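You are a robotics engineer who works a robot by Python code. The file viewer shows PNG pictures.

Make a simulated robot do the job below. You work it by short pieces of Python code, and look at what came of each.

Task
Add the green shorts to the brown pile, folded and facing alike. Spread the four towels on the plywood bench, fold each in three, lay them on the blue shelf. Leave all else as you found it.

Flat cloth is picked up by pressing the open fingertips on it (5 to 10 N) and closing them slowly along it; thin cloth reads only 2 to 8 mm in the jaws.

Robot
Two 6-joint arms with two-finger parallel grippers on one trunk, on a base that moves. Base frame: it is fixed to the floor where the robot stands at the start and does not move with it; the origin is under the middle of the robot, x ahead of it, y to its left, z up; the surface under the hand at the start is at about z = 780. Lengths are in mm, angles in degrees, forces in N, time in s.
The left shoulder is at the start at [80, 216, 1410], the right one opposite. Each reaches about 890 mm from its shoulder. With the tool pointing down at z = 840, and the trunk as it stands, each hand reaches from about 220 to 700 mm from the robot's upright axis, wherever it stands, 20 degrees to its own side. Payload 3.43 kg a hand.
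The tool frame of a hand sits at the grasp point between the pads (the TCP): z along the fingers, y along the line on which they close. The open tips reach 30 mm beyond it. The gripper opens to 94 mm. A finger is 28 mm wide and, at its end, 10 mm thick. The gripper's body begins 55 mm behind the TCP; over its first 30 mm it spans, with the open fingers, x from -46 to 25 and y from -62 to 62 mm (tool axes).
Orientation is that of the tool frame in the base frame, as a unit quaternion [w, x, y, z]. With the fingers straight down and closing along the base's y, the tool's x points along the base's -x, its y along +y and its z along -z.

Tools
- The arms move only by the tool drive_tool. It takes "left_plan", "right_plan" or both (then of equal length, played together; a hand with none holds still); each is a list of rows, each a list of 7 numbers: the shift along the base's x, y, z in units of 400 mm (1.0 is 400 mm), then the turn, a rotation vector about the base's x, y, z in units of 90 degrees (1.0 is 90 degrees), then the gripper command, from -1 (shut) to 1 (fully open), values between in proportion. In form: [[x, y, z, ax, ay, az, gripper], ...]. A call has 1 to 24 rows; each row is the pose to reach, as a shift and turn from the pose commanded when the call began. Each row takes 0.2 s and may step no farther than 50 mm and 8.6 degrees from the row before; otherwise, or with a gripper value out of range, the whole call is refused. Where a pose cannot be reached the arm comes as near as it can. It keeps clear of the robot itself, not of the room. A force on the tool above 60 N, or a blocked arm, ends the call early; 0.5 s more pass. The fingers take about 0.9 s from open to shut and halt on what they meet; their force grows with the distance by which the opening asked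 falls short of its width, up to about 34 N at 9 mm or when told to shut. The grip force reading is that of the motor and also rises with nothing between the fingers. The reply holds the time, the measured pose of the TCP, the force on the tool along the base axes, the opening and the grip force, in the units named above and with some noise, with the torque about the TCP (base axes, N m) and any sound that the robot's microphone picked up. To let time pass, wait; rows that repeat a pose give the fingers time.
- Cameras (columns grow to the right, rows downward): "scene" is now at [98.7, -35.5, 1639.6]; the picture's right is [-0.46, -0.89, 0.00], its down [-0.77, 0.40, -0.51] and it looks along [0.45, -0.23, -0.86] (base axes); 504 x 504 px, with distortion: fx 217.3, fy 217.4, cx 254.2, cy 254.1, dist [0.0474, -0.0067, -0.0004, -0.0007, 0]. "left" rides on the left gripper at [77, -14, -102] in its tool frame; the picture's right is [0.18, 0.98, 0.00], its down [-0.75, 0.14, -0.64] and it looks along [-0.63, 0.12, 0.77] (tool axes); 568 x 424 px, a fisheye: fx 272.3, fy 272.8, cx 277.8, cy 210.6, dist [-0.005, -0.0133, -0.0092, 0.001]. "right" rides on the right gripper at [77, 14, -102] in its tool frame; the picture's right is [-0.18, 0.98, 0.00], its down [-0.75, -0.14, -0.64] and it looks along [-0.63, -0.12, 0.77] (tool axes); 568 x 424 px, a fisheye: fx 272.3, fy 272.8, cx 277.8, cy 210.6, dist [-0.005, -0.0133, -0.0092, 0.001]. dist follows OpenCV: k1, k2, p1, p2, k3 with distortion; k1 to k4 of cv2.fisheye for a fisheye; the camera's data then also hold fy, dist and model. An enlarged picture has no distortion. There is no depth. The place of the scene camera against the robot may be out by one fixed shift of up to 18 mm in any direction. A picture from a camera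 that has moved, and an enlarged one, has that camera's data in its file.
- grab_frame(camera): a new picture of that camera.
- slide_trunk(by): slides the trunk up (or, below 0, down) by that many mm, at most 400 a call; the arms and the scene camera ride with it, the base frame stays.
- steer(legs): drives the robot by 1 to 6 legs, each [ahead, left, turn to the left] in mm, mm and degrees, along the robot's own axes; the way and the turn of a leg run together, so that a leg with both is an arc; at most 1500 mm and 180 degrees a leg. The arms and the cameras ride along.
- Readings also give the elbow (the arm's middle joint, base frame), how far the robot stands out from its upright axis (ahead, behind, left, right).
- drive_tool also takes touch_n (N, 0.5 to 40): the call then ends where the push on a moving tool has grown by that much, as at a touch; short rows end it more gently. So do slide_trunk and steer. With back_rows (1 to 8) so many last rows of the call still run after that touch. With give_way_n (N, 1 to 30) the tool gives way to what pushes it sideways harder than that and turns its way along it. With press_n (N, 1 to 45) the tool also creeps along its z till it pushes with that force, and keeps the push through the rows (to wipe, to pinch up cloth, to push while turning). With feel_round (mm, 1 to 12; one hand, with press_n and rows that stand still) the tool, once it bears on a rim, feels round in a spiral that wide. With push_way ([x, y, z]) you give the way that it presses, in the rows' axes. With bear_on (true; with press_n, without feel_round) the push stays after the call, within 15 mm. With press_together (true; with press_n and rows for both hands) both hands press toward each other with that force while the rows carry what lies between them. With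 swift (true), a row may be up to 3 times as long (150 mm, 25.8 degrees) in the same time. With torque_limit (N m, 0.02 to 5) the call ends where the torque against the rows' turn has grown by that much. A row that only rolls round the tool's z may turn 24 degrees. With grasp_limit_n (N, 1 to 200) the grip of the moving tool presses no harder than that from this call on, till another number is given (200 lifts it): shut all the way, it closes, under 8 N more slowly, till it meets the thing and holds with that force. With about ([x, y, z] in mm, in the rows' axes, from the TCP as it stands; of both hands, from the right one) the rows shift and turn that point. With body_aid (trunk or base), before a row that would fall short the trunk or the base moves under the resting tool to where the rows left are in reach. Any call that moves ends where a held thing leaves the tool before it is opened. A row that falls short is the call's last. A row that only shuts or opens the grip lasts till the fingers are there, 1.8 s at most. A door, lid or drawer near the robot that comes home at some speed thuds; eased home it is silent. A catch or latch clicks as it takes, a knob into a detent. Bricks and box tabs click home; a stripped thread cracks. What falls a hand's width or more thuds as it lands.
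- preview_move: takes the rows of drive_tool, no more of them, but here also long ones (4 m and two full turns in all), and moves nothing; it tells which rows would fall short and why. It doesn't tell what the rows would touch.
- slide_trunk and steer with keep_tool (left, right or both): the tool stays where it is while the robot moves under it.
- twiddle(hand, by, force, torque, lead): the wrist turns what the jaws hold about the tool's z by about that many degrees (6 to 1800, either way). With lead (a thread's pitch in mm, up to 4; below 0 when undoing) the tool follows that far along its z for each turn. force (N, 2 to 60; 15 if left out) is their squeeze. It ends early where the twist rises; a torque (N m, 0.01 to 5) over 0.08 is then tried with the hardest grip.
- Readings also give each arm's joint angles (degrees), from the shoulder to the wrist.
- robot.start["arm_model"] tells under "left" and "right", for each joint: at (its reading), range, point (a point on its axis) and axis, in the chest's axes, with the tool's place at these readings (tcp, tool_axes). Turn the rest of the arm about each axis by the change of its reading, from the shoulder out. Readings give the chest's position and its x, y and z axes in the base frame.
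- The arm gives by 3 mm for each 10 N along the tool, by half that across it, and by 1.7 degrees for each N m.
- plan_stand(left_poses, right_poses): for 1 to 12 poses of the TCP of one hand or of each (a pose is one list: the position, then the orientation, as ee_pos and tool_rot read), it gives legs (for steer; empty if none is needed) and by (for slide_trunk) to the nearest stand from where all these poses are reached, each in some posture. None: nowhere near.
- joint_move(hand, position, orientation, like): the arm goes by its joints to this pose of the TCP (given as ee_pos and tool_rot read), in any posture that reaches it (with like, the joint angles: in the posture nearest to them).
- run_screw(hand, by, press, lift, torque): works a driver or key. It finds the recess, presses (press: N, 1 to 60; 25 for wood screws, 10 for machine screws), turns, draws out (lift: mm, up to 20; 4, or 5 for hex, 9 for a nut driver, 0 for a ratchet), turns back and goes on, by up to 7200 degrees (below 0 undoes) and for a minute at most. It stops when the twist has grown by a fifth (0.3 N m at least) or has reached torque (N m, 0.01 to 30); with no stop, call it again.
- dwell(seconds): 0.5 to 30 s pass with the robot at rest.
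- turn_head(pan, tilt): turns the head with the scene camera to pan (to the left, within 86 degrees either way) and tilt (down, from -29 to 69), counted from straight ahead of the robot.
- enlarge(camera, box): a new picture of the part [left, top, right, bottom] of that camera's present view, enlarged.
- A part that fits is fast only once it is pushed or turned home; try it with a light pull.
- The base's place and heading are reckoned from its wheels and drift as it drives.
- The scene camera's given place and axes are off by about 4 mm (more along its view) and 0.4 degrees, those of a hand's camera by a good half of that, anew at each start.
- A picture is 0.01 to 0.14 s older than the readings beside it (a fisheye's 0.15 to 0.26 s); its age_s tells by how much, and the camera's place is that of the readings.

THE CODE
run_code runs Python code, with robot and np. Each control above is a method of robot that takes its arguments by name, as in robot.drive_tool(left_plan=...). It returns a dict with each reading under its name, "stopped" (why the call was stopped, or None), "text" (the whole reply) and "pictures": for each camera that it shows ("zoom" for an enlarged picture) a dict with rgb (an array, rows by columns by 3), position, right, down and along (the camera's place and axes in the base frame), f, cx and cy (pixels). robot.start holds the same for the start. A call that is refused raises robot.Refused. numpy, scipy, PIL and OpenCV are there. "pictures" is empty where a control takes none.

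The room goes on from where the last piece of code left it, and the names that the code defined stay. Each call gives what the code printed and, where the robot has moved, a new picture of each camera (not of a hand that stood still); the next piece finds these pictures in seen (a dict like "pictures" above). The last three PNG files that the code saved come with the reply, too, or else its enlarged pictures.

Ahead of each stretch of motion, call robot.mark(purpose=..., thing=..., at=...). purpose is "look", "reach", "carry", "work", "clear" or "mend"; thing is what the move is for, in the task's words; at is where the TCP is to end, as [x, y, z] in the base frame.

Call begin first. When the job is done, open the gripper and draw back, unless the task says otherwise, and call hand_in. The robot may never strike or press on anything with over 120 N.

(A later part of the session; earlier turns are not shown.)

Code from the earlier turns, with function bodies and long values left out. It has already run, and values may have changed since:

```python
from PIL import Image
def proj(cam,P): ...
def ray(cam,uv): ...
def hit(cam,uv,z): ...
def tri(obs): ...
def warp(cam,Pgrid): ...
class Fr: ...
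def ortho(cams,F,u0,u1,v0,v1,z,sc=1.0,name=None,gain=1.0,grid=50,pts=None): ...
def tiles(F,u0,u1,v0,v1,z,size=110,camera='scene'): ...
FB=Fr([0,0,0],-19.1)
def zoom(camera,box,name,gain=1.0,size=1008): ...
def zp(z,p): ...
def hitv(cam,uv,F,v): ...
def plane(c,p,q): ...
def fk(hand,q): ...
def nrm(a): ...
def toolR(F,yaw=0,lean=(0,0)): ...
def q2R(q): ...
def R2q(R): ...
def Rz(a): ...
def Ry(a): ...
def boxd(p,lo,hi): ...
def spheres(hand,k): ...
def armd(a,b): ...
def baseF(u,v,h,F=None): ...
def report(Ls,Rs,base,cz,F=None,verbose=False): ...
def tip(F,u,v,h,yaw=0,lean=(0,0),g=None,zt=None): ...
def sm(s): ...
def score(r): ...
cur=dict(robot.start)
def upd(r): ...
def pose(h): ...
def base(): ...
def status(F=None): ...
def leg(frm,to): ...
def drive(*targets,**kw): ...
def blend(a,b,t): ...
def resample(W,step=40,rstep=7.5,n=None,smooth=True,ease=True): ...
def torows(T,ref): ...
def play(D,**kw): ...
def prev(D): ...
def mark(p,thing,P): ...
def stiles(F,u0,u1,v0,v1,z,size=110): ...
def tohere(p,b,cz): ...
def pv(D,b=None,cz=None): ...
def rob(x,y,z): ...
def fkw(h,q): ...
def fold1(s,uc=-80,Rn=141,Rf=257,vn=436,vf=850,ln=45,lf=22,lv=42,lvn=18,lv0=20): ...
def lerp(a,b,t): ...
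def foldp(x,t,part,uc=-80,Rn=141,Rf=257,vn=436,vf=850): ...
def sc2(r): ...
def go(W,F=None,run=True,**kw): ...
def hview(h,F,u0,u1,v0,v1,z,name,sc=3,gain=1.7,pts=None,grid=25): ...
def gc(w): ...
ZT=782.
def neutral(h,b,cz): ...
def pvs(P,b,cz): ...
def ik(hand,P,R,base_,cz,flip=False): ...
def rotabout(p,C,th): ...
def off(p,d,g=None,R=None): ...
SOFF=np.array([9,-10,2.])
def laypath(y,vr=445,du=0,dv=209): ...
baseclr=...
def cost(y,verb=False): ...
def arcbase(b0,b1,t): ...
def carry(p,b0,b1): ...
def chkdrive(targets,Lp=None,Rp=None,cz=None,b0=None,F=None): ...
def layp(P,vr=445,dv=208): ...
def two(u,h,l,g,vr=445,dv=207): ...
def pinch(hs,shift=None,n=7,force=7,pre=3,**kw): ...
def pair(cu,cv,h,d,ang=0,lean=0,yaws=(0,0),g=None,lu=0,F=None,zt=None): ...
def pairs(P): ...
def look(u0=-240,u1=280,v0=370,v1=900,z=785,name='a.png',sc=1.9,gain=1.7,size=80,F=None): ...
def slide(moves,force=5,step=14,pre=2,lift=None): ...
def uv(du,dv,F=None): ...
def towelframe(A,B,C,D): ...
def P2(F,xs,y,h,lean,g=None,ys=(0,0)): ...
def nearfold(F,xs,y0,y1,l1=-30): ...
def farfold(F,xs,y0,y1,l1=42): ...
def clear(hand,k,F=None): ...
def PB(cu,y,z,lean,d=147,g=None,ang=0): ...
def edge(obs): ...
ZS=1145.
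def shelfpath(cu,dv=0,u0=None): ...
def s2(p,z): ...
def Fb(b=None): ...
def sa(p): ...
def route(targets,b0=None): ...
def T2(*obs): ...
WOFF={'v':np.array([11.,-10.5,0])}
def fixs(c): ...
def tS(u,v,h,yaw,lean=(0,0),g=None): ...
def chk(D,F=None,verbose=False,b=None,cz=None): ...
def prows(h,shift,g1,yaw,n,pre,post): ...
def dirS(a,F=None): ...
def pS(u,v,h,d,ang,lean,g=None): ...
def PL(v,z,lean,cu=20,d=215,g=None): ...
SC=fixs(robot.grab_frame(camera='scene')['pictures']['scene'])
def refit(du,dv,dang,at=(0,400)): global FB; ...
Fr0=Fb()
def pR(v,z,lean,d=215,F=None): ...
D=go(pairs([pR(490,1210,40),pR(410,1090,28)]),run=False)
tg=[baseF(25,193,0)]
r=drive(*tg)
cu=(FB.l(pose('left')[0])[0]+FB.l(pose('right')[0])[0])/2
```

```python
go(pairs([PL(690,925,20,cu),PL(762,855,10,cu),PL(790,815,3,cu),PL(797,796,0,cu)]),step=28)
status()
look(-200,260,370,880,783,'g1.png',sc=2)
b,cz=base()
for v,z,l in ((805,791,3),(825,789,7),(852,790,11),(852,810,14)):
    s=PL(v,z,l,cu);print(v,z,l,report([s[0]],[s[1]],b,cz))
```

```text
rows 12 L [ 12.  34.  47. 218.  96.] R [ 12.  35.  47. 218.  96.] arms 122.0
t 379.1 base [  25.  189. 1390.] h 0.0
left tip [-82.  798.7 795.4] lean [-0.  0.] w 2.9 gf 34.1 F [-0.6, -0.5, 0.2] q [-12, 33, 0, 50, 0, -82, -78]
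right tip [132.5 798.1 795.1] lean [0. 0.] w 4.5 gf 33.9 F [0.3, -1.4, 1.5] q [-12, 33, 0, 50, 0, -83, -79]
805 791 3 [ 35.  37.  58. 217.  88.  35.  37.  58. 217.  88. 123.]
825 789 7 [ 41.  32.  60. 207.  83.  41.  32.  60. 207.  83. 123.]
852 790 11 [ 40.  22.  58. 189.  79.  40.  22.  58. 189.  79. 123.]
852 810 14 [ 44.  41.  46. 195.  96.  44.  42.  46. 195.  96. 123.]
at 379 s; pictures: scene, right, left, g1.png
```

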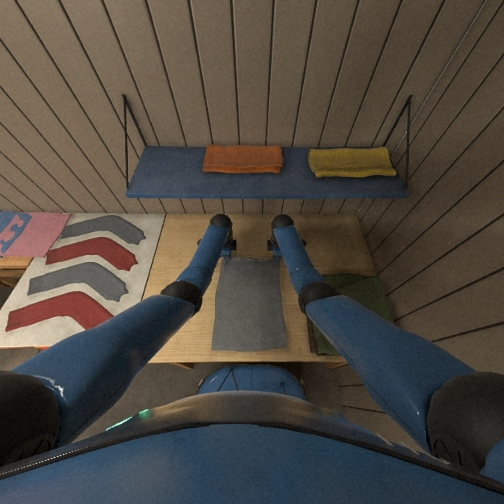

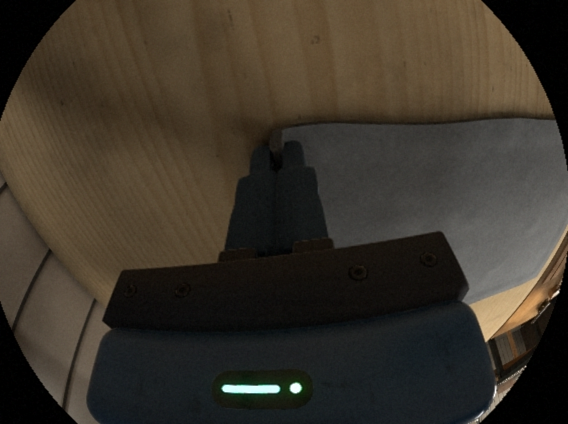

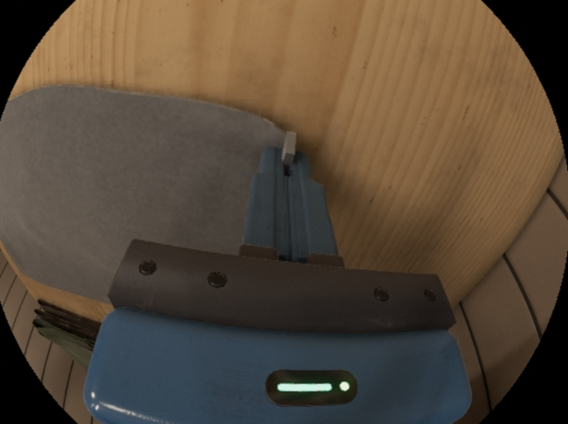

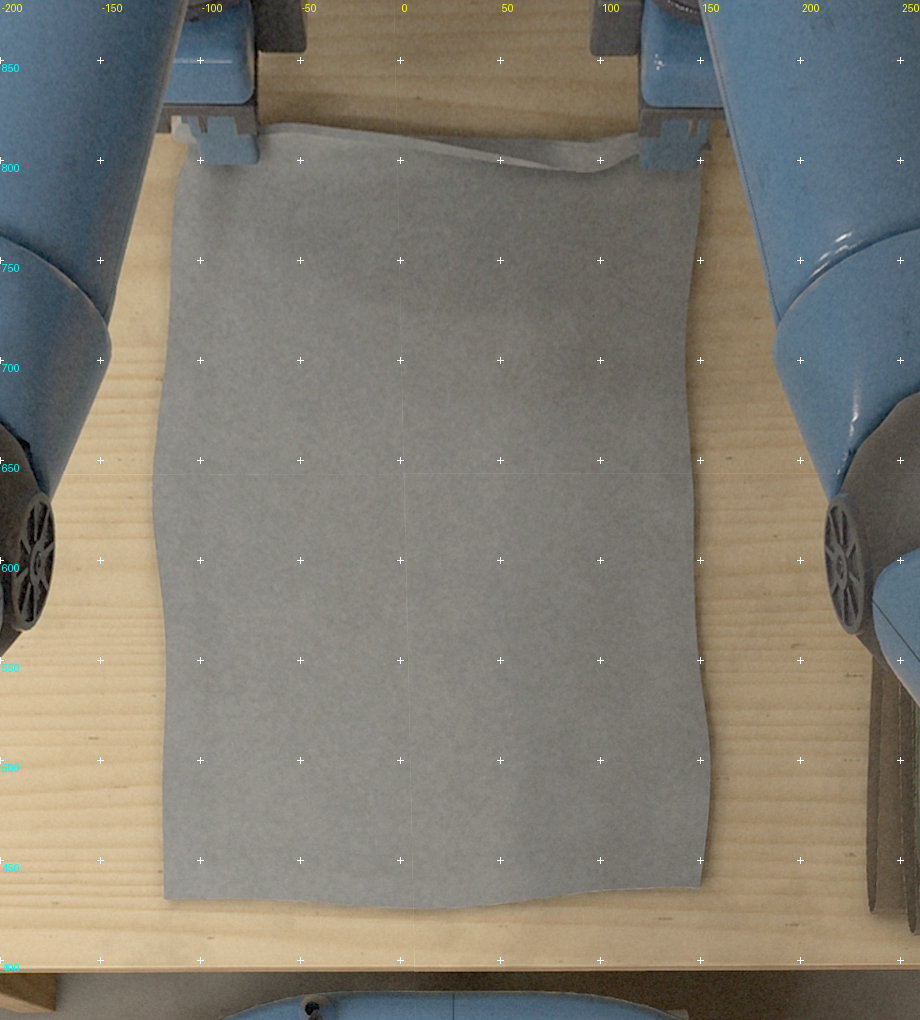

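```python
FT,L=towelframe((-118,431),(150,437),(148,828),(-116,826))
xs=(-111,111)
play(resample(pairs([PL(798,795,0,cu,g=30)]),n=3,ease=False))
go(pairs([PL(806,791,3,cu,g=30),PL(826,789,7,cu,g=30),PL(852,791,11,cu,g=30),PL(856,815,14,cu,g=30),PL(800,840,12,cu,g=32)]),step=24)
mark('reach','grey towel: near edge',FT.w(0,12,812))
go(pairs([P2(FT,xs,180,60,6,34),P2(FT,xs,25,48,4,34),P2(FT,xs,11,24,4,34,ys=(-2,2))]),step=45)
status(FT)
look(-180,180,-40,440,782,'y2.png',F=FT,sc=2.2)
hview('left',FT,-180,-20,-40,120,783,'hl.png');hview('right',FT,20,180,-40,120,783,'hr.png')
```

```text
L 393 ang -0.0 [array([-134.,   -3.]), array([134.,   3.]), array([132., 394.]), array([-132.,  392.])]
rows 7 L [ 30.  28.  41. 190.  82.] R [ 30.  28.  41. 190.  82.] arms 123.0
rows 10 L [ 15. 111.  68. 262. 103.] R [ 15. 111.  68. 196. 103.] arms 124.0
t 385.3 base [   9. -244. 1390.] h 0.0
left tip [-110.9    9.4  806.6] lean [-0.  4.] w 33.0 gf 0.0 F [0.8, -0.8, 0.7] q [-32, -28, 0, 122, -2, -91, -59]
right tip [111.5  13.1 806. ] lean [0. 4.] w 32.8 gf 0.1 F [-0.9, -0.6, 0.7] q [-36, -26, 0, 121, -3, -92, -55]
at 385 s; pictures: scene, right, left, y2.png, hl.png, hr.png
```

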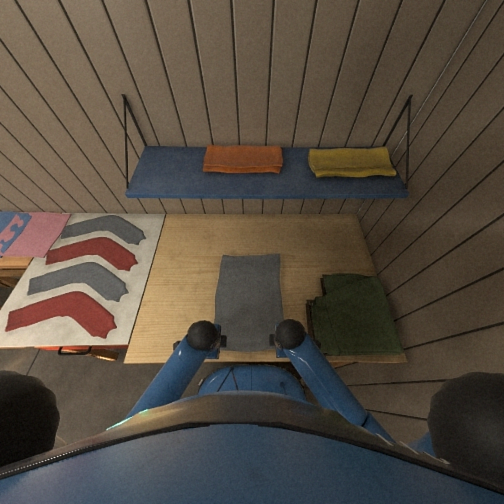

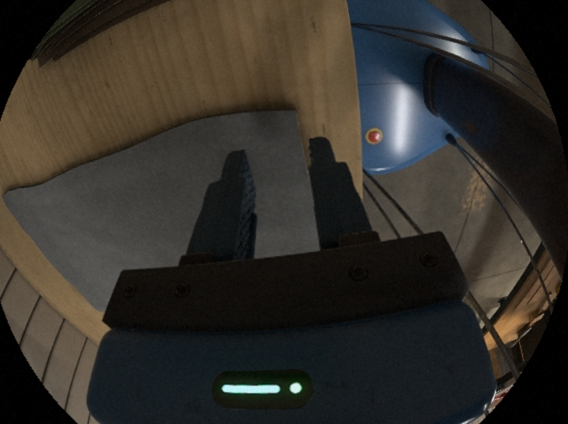

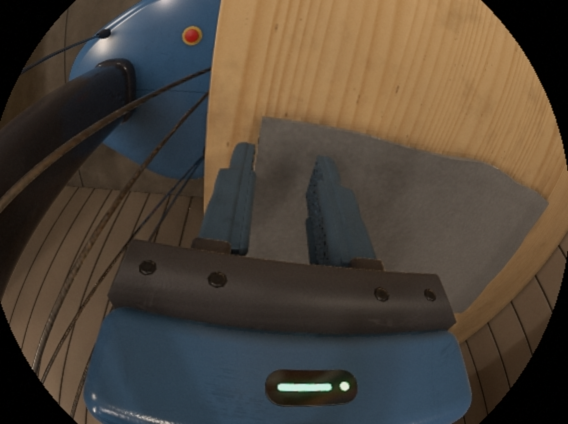

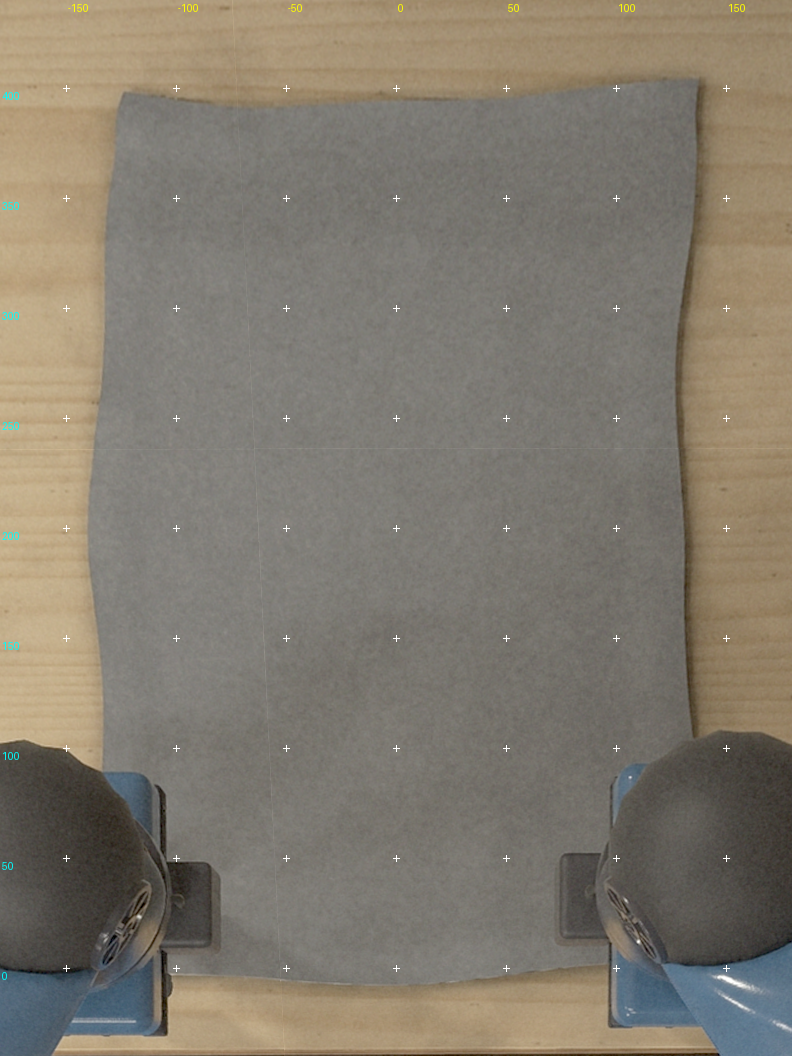

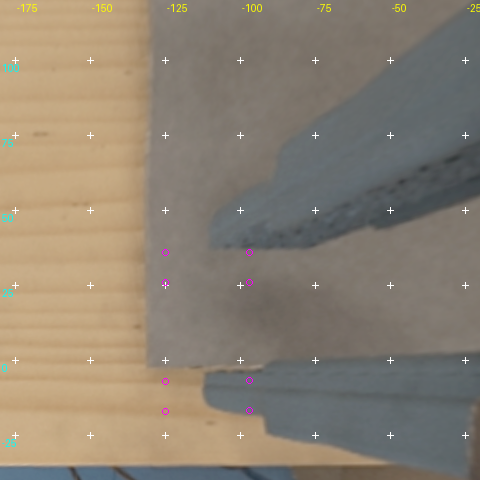

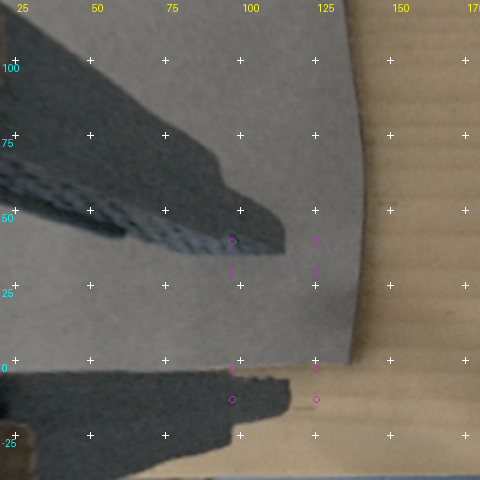

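```python
go(pairs([P2(FT,xs,10,5,4,34,ys=(-1,1))]),step=18)
r=pinch(['left','right'],{'left':14*FT.v,'right':14*FT.v},n=6)
status(FT)
if min(cur['left_width'],cur['right_width'])>1.5:
    y=211;xe=(-112,108)
    mark('work','grey towel: fold the near third over',FT.w(0,y,830))
    go(pairs(nearfold(FT,xe,24,y)),step=36)
    status(FT)
look(-180,180,-40,440,785,'y3.png',F=FT,sc=2.2)
```

```text
rows 3 L [ 25. 272. 370. 582.  84.] R [ 20. 267. 367. 195.  84.] arms 130.0
t 388.8 base [   9. -246. 1390.] h 0.0
left tip [-110.4   22.4  783. ] lean [0. 4.] w 4.3 gf 34.3 F [-3.2, -1.3, 6.1] q [-29, -25, 0, 117, -2, -88, -61]
right tip [111.1  24.1 783.3] lean [-0.  4.] w 3.5 gf 33.6 F [-2.3, 1.1, 5.8] q [-33, -24, 0, 116, -2, -89, -57]
rows 11 L [  0.  51.  87. 281.  68.] R [  1.  48.  87. 206.  68.] arms 128.0
t 392.2 base [   9. -245. 1390.] h 0.0
left tip [-112.6  212.1  801.3] lean [ -0. -30.] w 4.2 gf 33.7 F [-1.7, 0.5, 1.2] q [-11, 26, 0, 57, 6, -112, -78]
right tip [107.5 212.6 800.2] lean [  0. -30.] w 3.4 gf 34.4 F [-0.2, -1.3, -0.2] q [-13, 27, 0, 54, 7, -111, -76]
at 392 s; pictures: scene, right, left, y3.png
```

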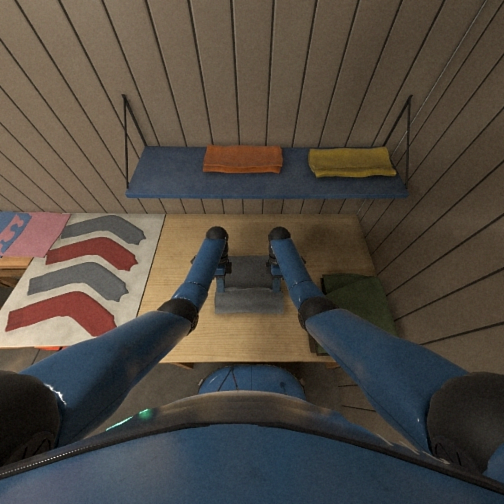

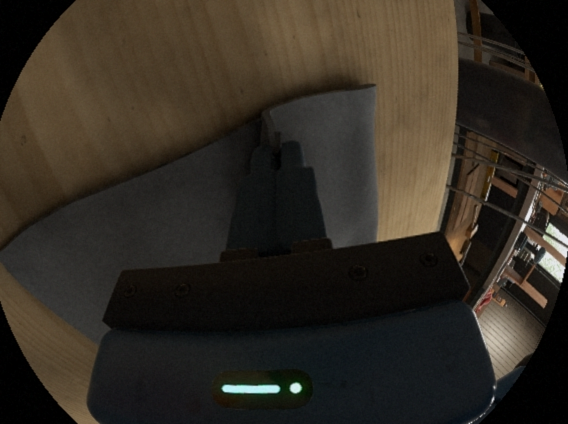

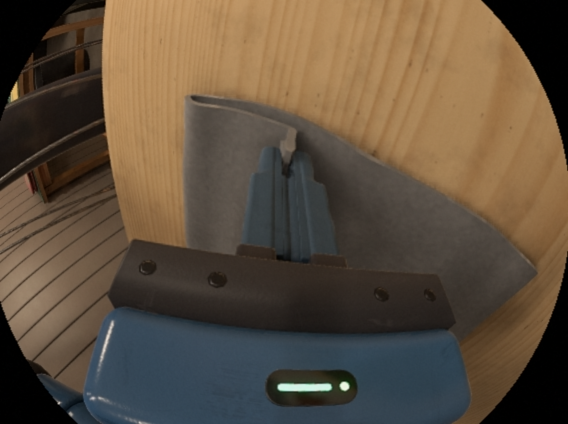

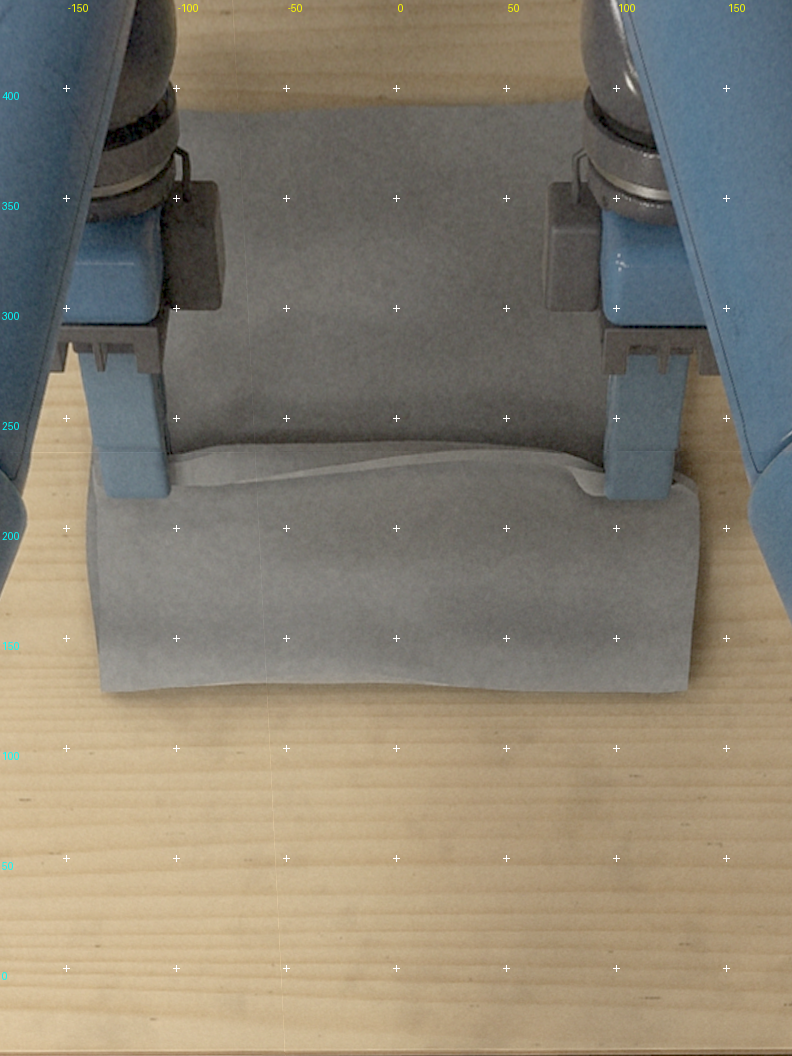

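```python
mark('work','grey towel: smooth the folded edge down',FT.w(0,y+62,820))
play(resample(pairs([P2(FT,xe,y+1,21,-30,30)]),n=3,ease=False))
xf=(-103,115)
go(pairs([P2(FT,xe,y+8,12,-14,30),P2(FT,xe,y+23,9,-3,30),P2(FT,xe,y+63,8,0,30),P2(FT,xe,y+88,30,2,34),P2(FT,xf,376,50,3,34,ys=(-2,2))]),step=24)
status(FT)
look(-180,180,60,440,784,'y4.png',F=FT,sc=2.4)
hview('left',FT,-180,0,200,440,783,'hl.png');hview('right',FT,0,180,200,440,783,'hr.png')
```

```text
rows 11 L [  3.  57.  21. 214.  70.] R [  4.  53.  19. 210.  70.] arms 126.0
t 396.2 base [   9. -245. 1390.] h 0.0
left tip [-102.6  373.6  831.8] lean [0. 3.] w 33.4 gf 0.1 F [-0.9, -0.7, 1.9] q [-11, 31, 0, 60, -1, -88, -79]
right tip [115.4 377.9 831.8] lean [-0.  3.] w 33.4 gf 0.1 F [-0.2, 0.3, -0.7] q [-12, 32, 0, 58, -1, -87, -79]
at 396 s; pictures: scene, right, left, y4.png, hl.png, hr.png
```

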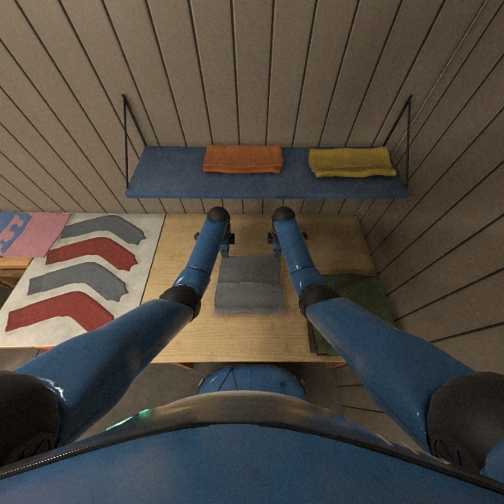

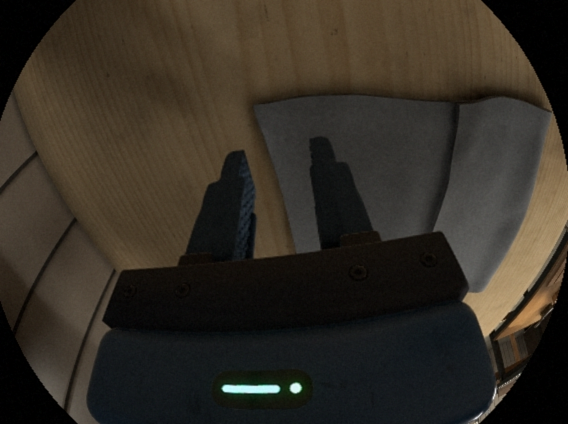

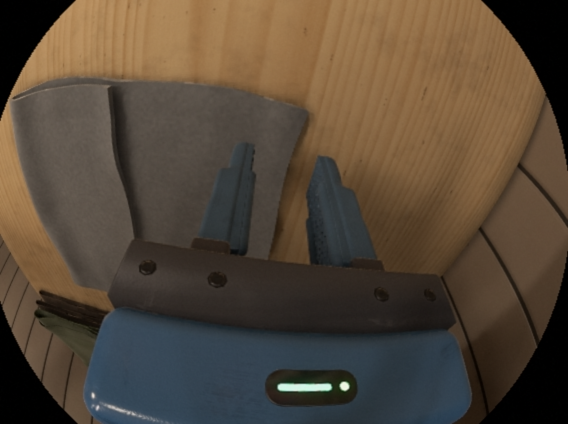

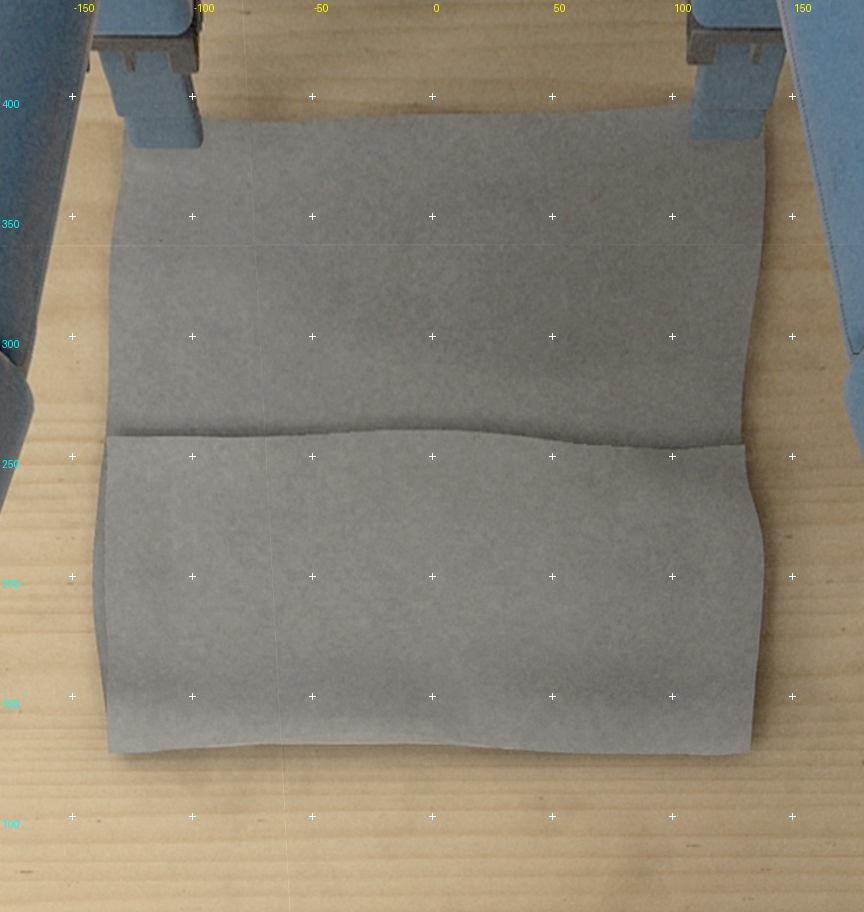

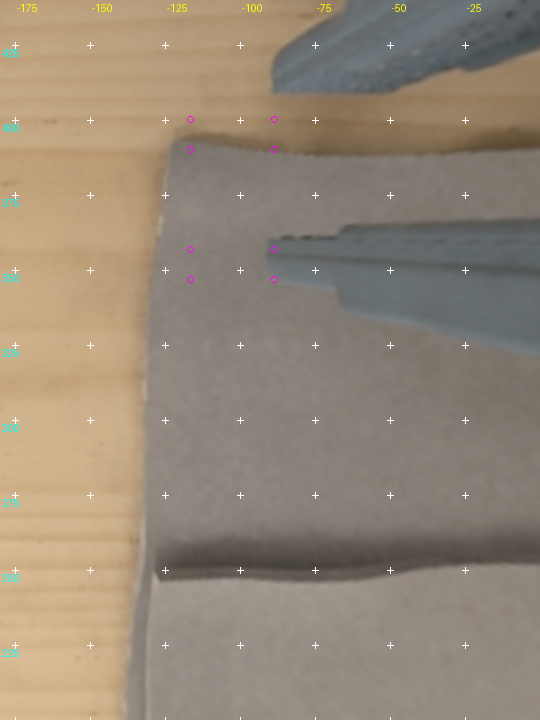

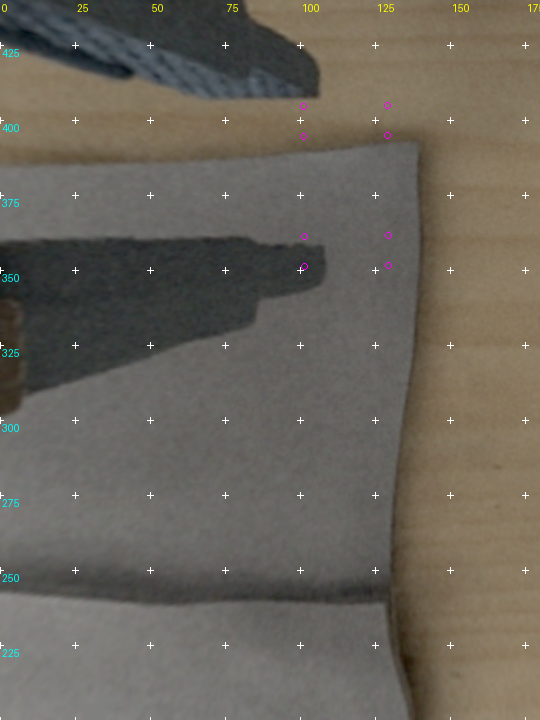

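```python
mark('reach','grey towel: far edge',FT.w(0,379,812))
r=upd(robot.slide_trunk(by=-30))
xf=(-102,116)
go(pairs([P2(FT,xf,379.5,12,-2,34,ys=(-1.5,1.5)),P2(FT,xf,379.5,5,-3,34,ys=(-1.5,1.5))]),step=14)
r=pinch(['left','right'],{'left':-14*FT.v,'right':-14*FT.v},n=6)
status(FT)
if min(cur['left_width'],cur['right_width'])>1.5:
    y=151;xc=(-109,108)
    mark('work','grey towel: fold the far third over',FT.w(0,y,830))
    go(pairs(farfold(FT,xc,366,y)),step=36)
    status(FT)
look(-180,180,60,440,790,'y5.png',F=FT,sc=2.4)
```

```text
rows 3 L [ 27.  25.  46. 196.  84.] R [ 28.  22.  45. 193.  84.] arms 126.0
t 400.7 base [   9. -246. 1361.] h 0.0
left tip [-101.6  365.6  783.4] lean [-0. -3.] w 6.1 gf 3.3 F [1.7, -1.6, 7.3] q [-11, 35, 0, 49, 0, -87, -79]
right tip [115.1 368.6 782.7] lean [-0. -3.] w 7.7 gf 3.3 F [3.0, -0.4, 7.5] q [-11, 36, 0, 47, 1, -86, -79]
rows 11 L [ 16.  51.  37. 217.  50.] R [ 16.  48.  37. 197.  50.] arms 125.0
t 404.0 base [   9. -245. 1361.] h 0.0
left tip [-109.7  149.1  801.8] lean [-0. 41.] w 3.5 gf 34.1 F [1.3, -2.2, -3.5] q [-31, -27, 0, 116, -25, -55, -50]
right tip [108.  148.8 801.9] lean [ 0. 41.] w 4.5 gf 33.0 F [0.3, 0.1, 0.6] q [-37, -25, 0, 115, -28, -58, -45]
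at 404 s; pictures: scene, right, left, y5.png
```

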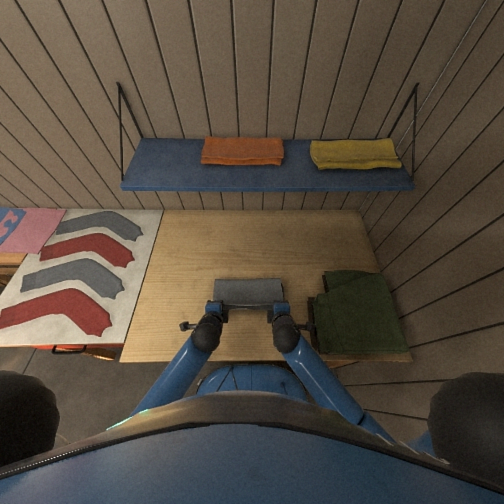

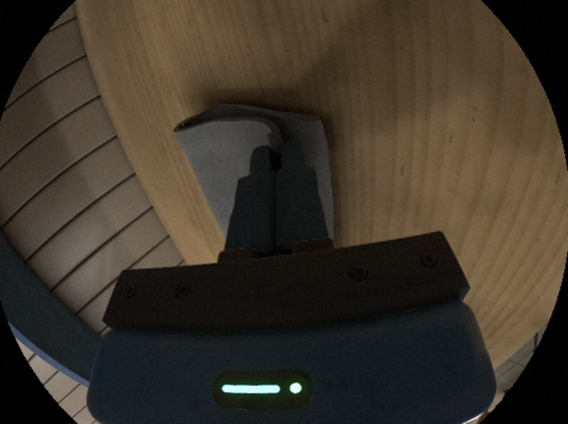

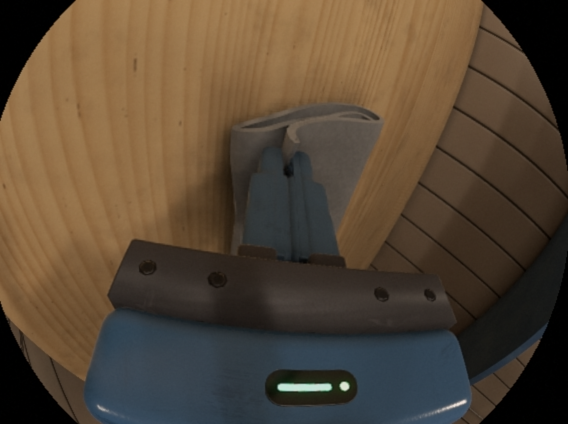

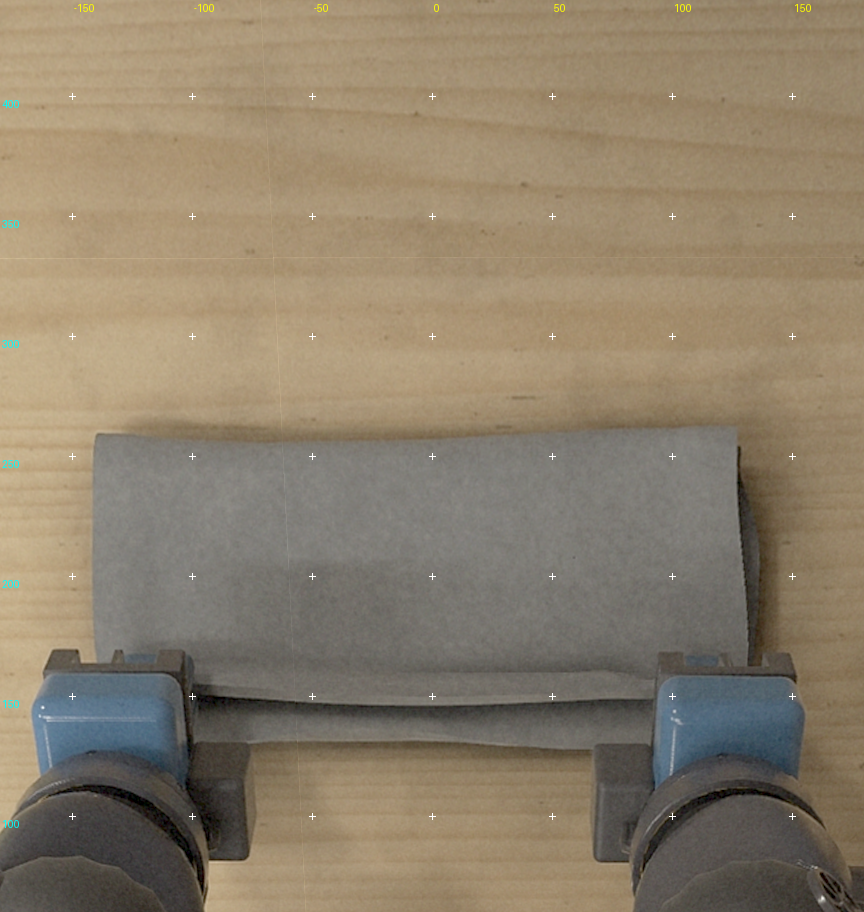

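```python
y=150
mark('work','grey towel: smooth the folded edge down',FT.w(0,y-50,830))
play(resample(pairs([P2(FT,xc,y,27,40,28)]),n=3,ease=False))
go(pairs([P2(FT,xc,y-8,23,24,28),P2(FT,xc,y-22,19,7,28),P2(FT,xc,y-52,18,0,28),P2(FT,(-97,93),y-54,44,4,44),P2(FT,(-76,72),146,46,8,56)]),step=24)
status(FT)
look(-180,180,60,340,790,'y6.png',F=FT,sc=2.4)
hview('left',FT,-180,20,80,320,788,'hl.png');hview('right',FT,-20,180,80,320,788,'hr.png')
```

```text
rows 10 L [ 11. 255. 245. 455.  60.] R [ 11. 247. 245. 205.  61.] arms 56.0
t 407.7 base [   9. -245. 1361.] h 0.0
left tip [-75.5 146.  827.9] lean [-0.  8.] w 56.8 gf 0.0 F [-0.9, -0.8, 0.2] q [-25, -7, 0, 115, -4, -101, -66]
right tip [ 72.1 145.6 827.8] lean [-0.  8.] w 56.6 gf 0.0 F [-0.2, -1.8, 1.0] q [-29, -5, 0, 114, -4, -101, -62]
at 408 s; pictures: scene, right, left, y6.png, hl.png, hr.png
```

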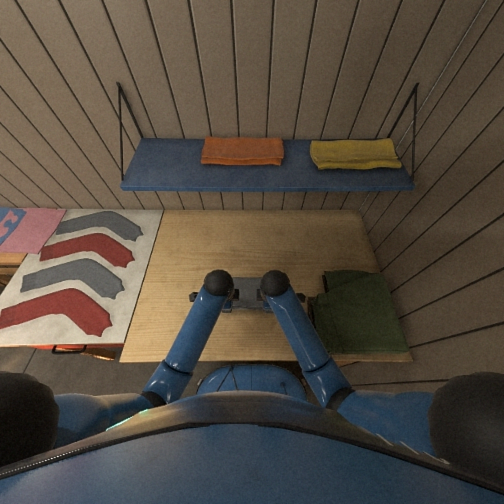

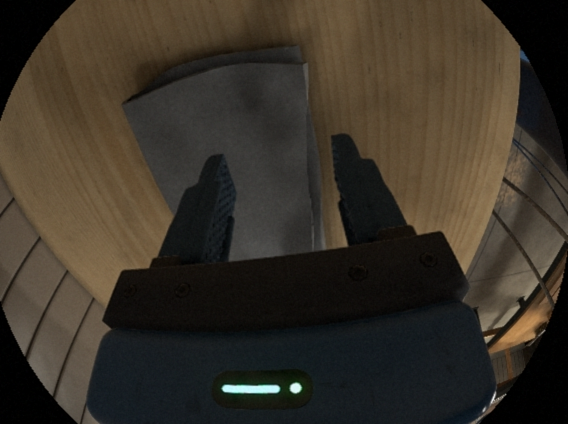

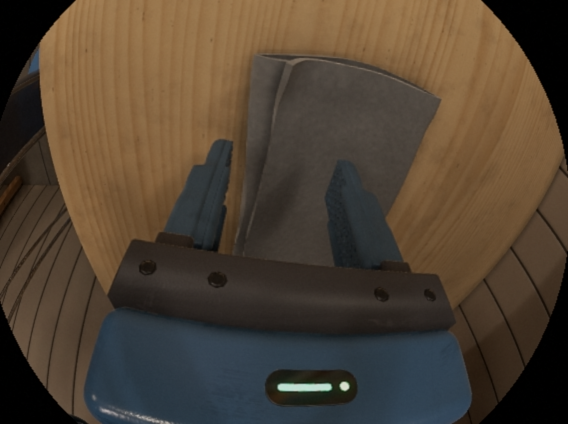

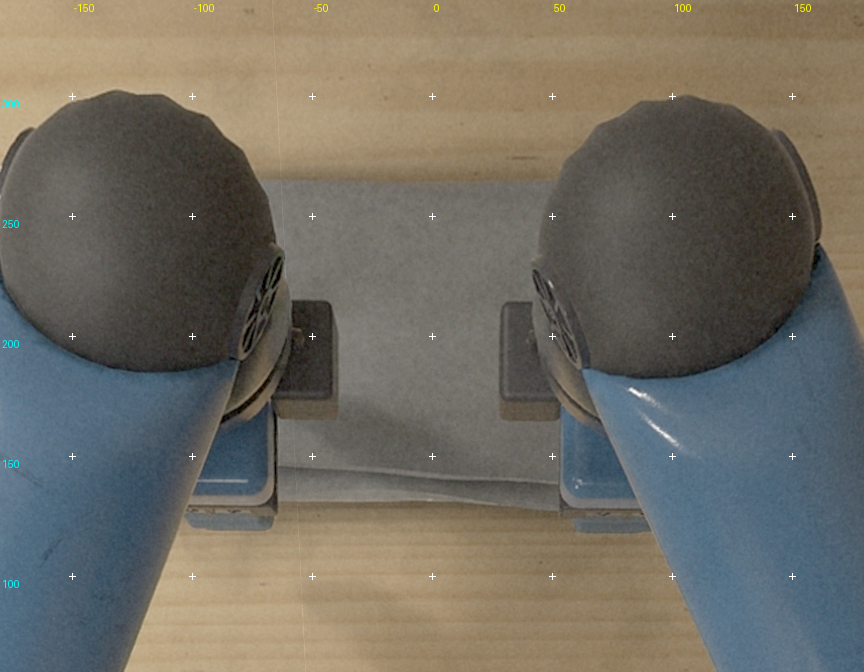

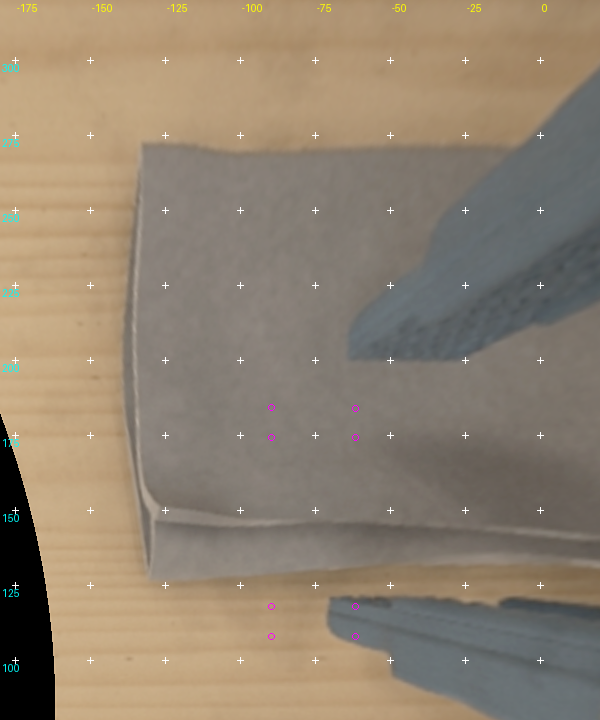

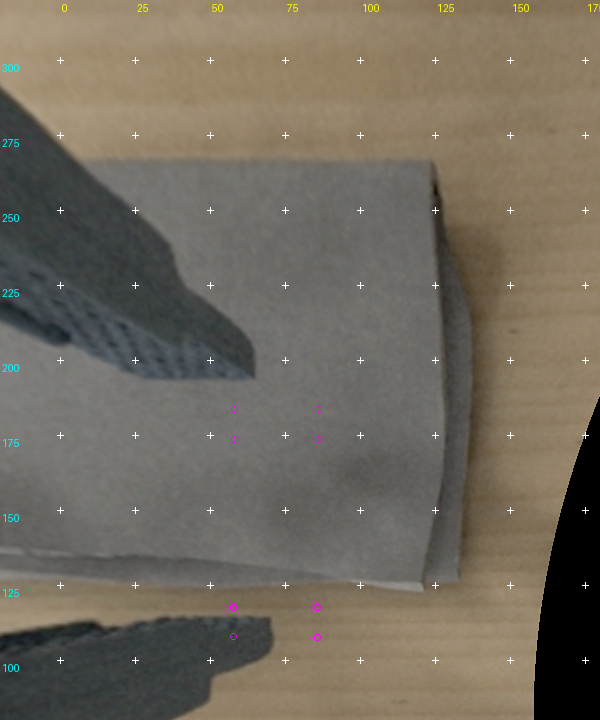

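```python
look(-420,560,780,1120,ZS,'s.png',sc=1.3,size=90)
def frontpath(cu,vf,u0):
    return [PB(u0*.8+cu*.2,640,1080,25),PB(u0*.4+cu*.6,720,1260,42),PB(cu,840,1285,48),PB(cu,vf+84,ZS+125,52),PB(cu,vf+86,ZS+98,52),PB(cu,vf+65,ZS+76,50),PB(cu,vf+30,ZS+48,46),PB(cu,vf+3,ZS+27,42),PB(cu,vf,ZS+20,42),PB(cu,vf-35,ZS+22,34),PB(cu,vf-65,ZS+23,34)]
for (bu,bv,bh) in ((25,187,0),(0,187,10),(-50,180,8),(-100,165,5)):
    bb=baseF(bu,bv,bh);S=frontpath(-215,868,bu)
    print((bu,bv,bh),'base',round(baseclr(bb)),report([s[0] for s in S],[s[1] for s in S],bb,1500))
    print('   ',pvs(pairs(S),bb,1500))
```

```text
(25, 187, 0) base 90 [  1. 160.  52. 127. 319.   5.  43.  78. 127. 314.  55.]
    ok
(0, 187, 10) base 88 [  5. 128.  52. 127. 323.   1.  96.  78. 127. 309.  55.]
    ok
(-50, 180, 8) base 56 [  5. 132.  52. 127. 322.   2. 110.  78. 127. 311.  55.]
    ok
(-100, 165, 5) base 38 [  5. 128.  52. 127. 323.   4. 109.  78. 127. 315.  55.]
    ok
at 408 s; pictures: scene, s.png
```

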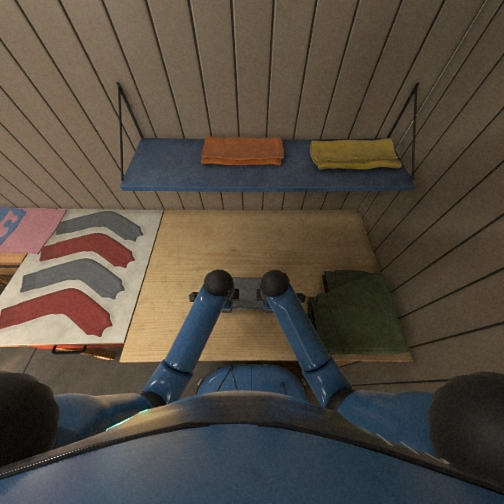

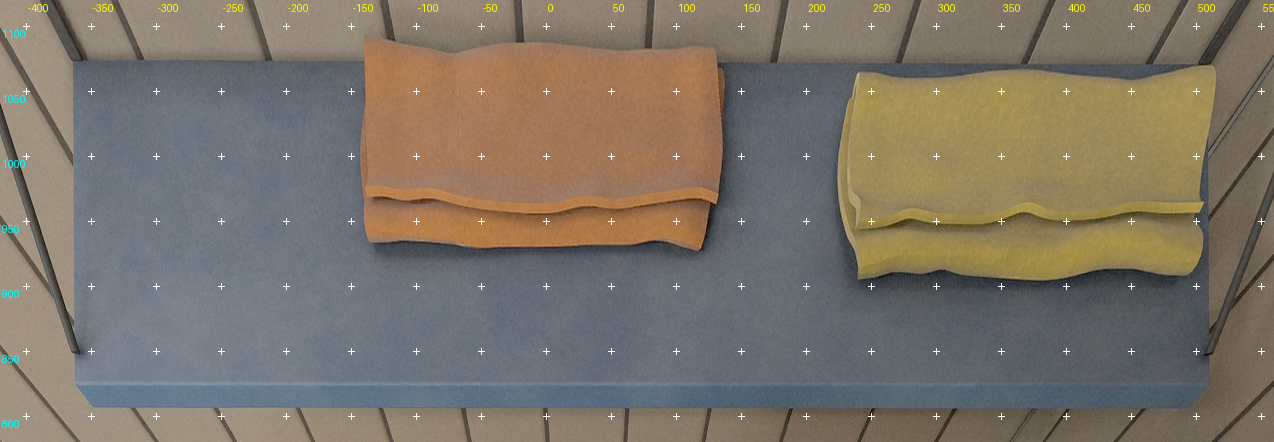

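```python
mark('reach','grey towel: folded edge',FT.w(0,150,820))
go(pairs([P2(FT,(-76,72),150,24,8,56,ys=(1,-1)),P2(FT,(-76,72),150,9,8,56,ys=(1,-1))]),step=20)
r=pinch(['left','right'],{'left':22*FT.v,'right':22*FT.v},n=8)
status(FT)
if min(cur['left_width'],cur['right_width'])>5:
    mark('carry','grey towel',FB.w(-218,874,ZS+45))
    r=upd(robot.slide_trunk(by=1500-base()[1]))
    status()
```

```text
rows 3 L [ 16. 225. 249. 450.  84.] R [ 16. 219. 250. 265.  84.] arms 56.0
t 412.0 base [   9. -247. 1361.] h 0.0
left tip [-75.5 171.9 789.6] lean [0. 8.] w 10.4 gf 31.9 F [-4.0, -1.9, 7.6] q [-23, -4, 0, 105, -3, -94, -67]
right tip [ 71.4 170.1 788. ] lean [-0.  8.] w 11.8 gf 32.4 F [-2.6, 2.2, 6.4] q [-27, -3, 0, 104, -4, -93, -64]
t 414.2 base [  25.  189. 1500.] h 0.0
left tip [-60.  607.2 925.3] lean [0. 8.] w 9.4 gf 29.0 F [-0.9, -0.3, -1.2] q [-23, -4, 0, 104, -3, -93, -67]
right tip [ 87.5 605.3 924.5] lean [0. 8.] w 11.5 gf 30.6 F [1.4, -0.9, -1.4] q [-27, -3, 0, 103, -4, -93, -64]
at 414 s; pictures: scene, right, left
```

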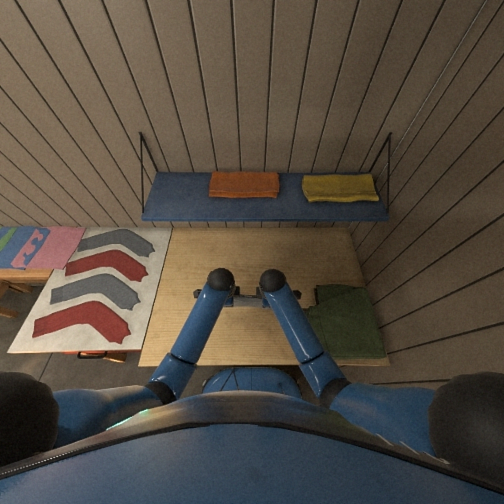

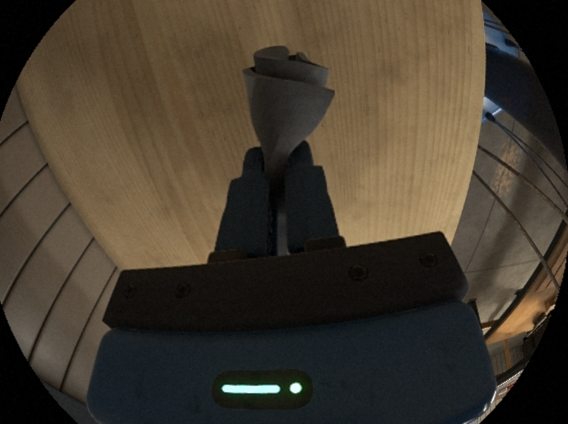

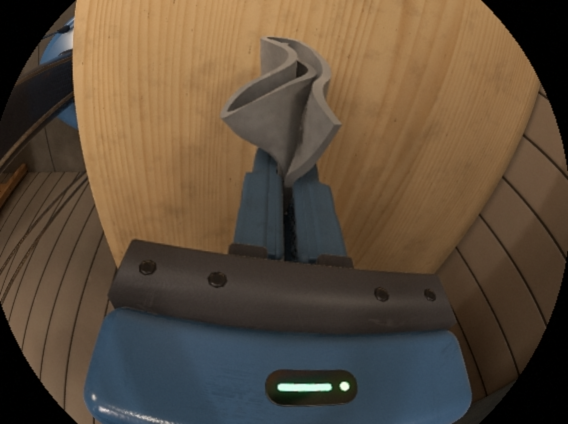

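```python
cu=-216;vf=876
go(pairs([PB(-20,645,1080,26),PB(-110,720,1260,44),PB(cu+10,840,1290,48),PB(cu,vf+88,ZS+135,52)]),step=42)
go(pairs([PB(cu,vf+90,ZS+100,52),PB(cu,vf+68,ZS+78,50),PB(cu,vf+32,ZS+49,46),PB(cu,vf+4,ZS+27,42),PB(cu,vf,ZS+21,42)]),step=24)
status()
zl=zoom('left',(190,20,420,220),'zl.png',gain=1.5);zr=zoom('right',(150,20,380,210),'zr.png',gain=2.0)
```

```text
rows 17 L [  6. 159.  77. 117. 234.] R [  7.  42. 149. 117. 234.] arms 55.0
rows 8 L [ 30. 153.  50. 116. 348.] R [ 16.  37.  74. 116. 410.] arms 55.0
t 422.7 base [  25.  190. 1500.] h 0.0
left tip [-289.6  875.8 1165.6] lean [-0. 42.] w 9.1 gf 28.3 F [2.4, -1.9, -2.6] q [12, 24, 0, 102, 8, -84, -100]
right tip [-142.6  876.9 1165.1] lean [-0. 42.] w 10.9 gf 28.6 F [0.0, 0.3, 1.7] q [-40, 44, 0, 66, -26, -77, -51]
at 423 s; pictures: scene, right, left, zl.png, zr.png
```

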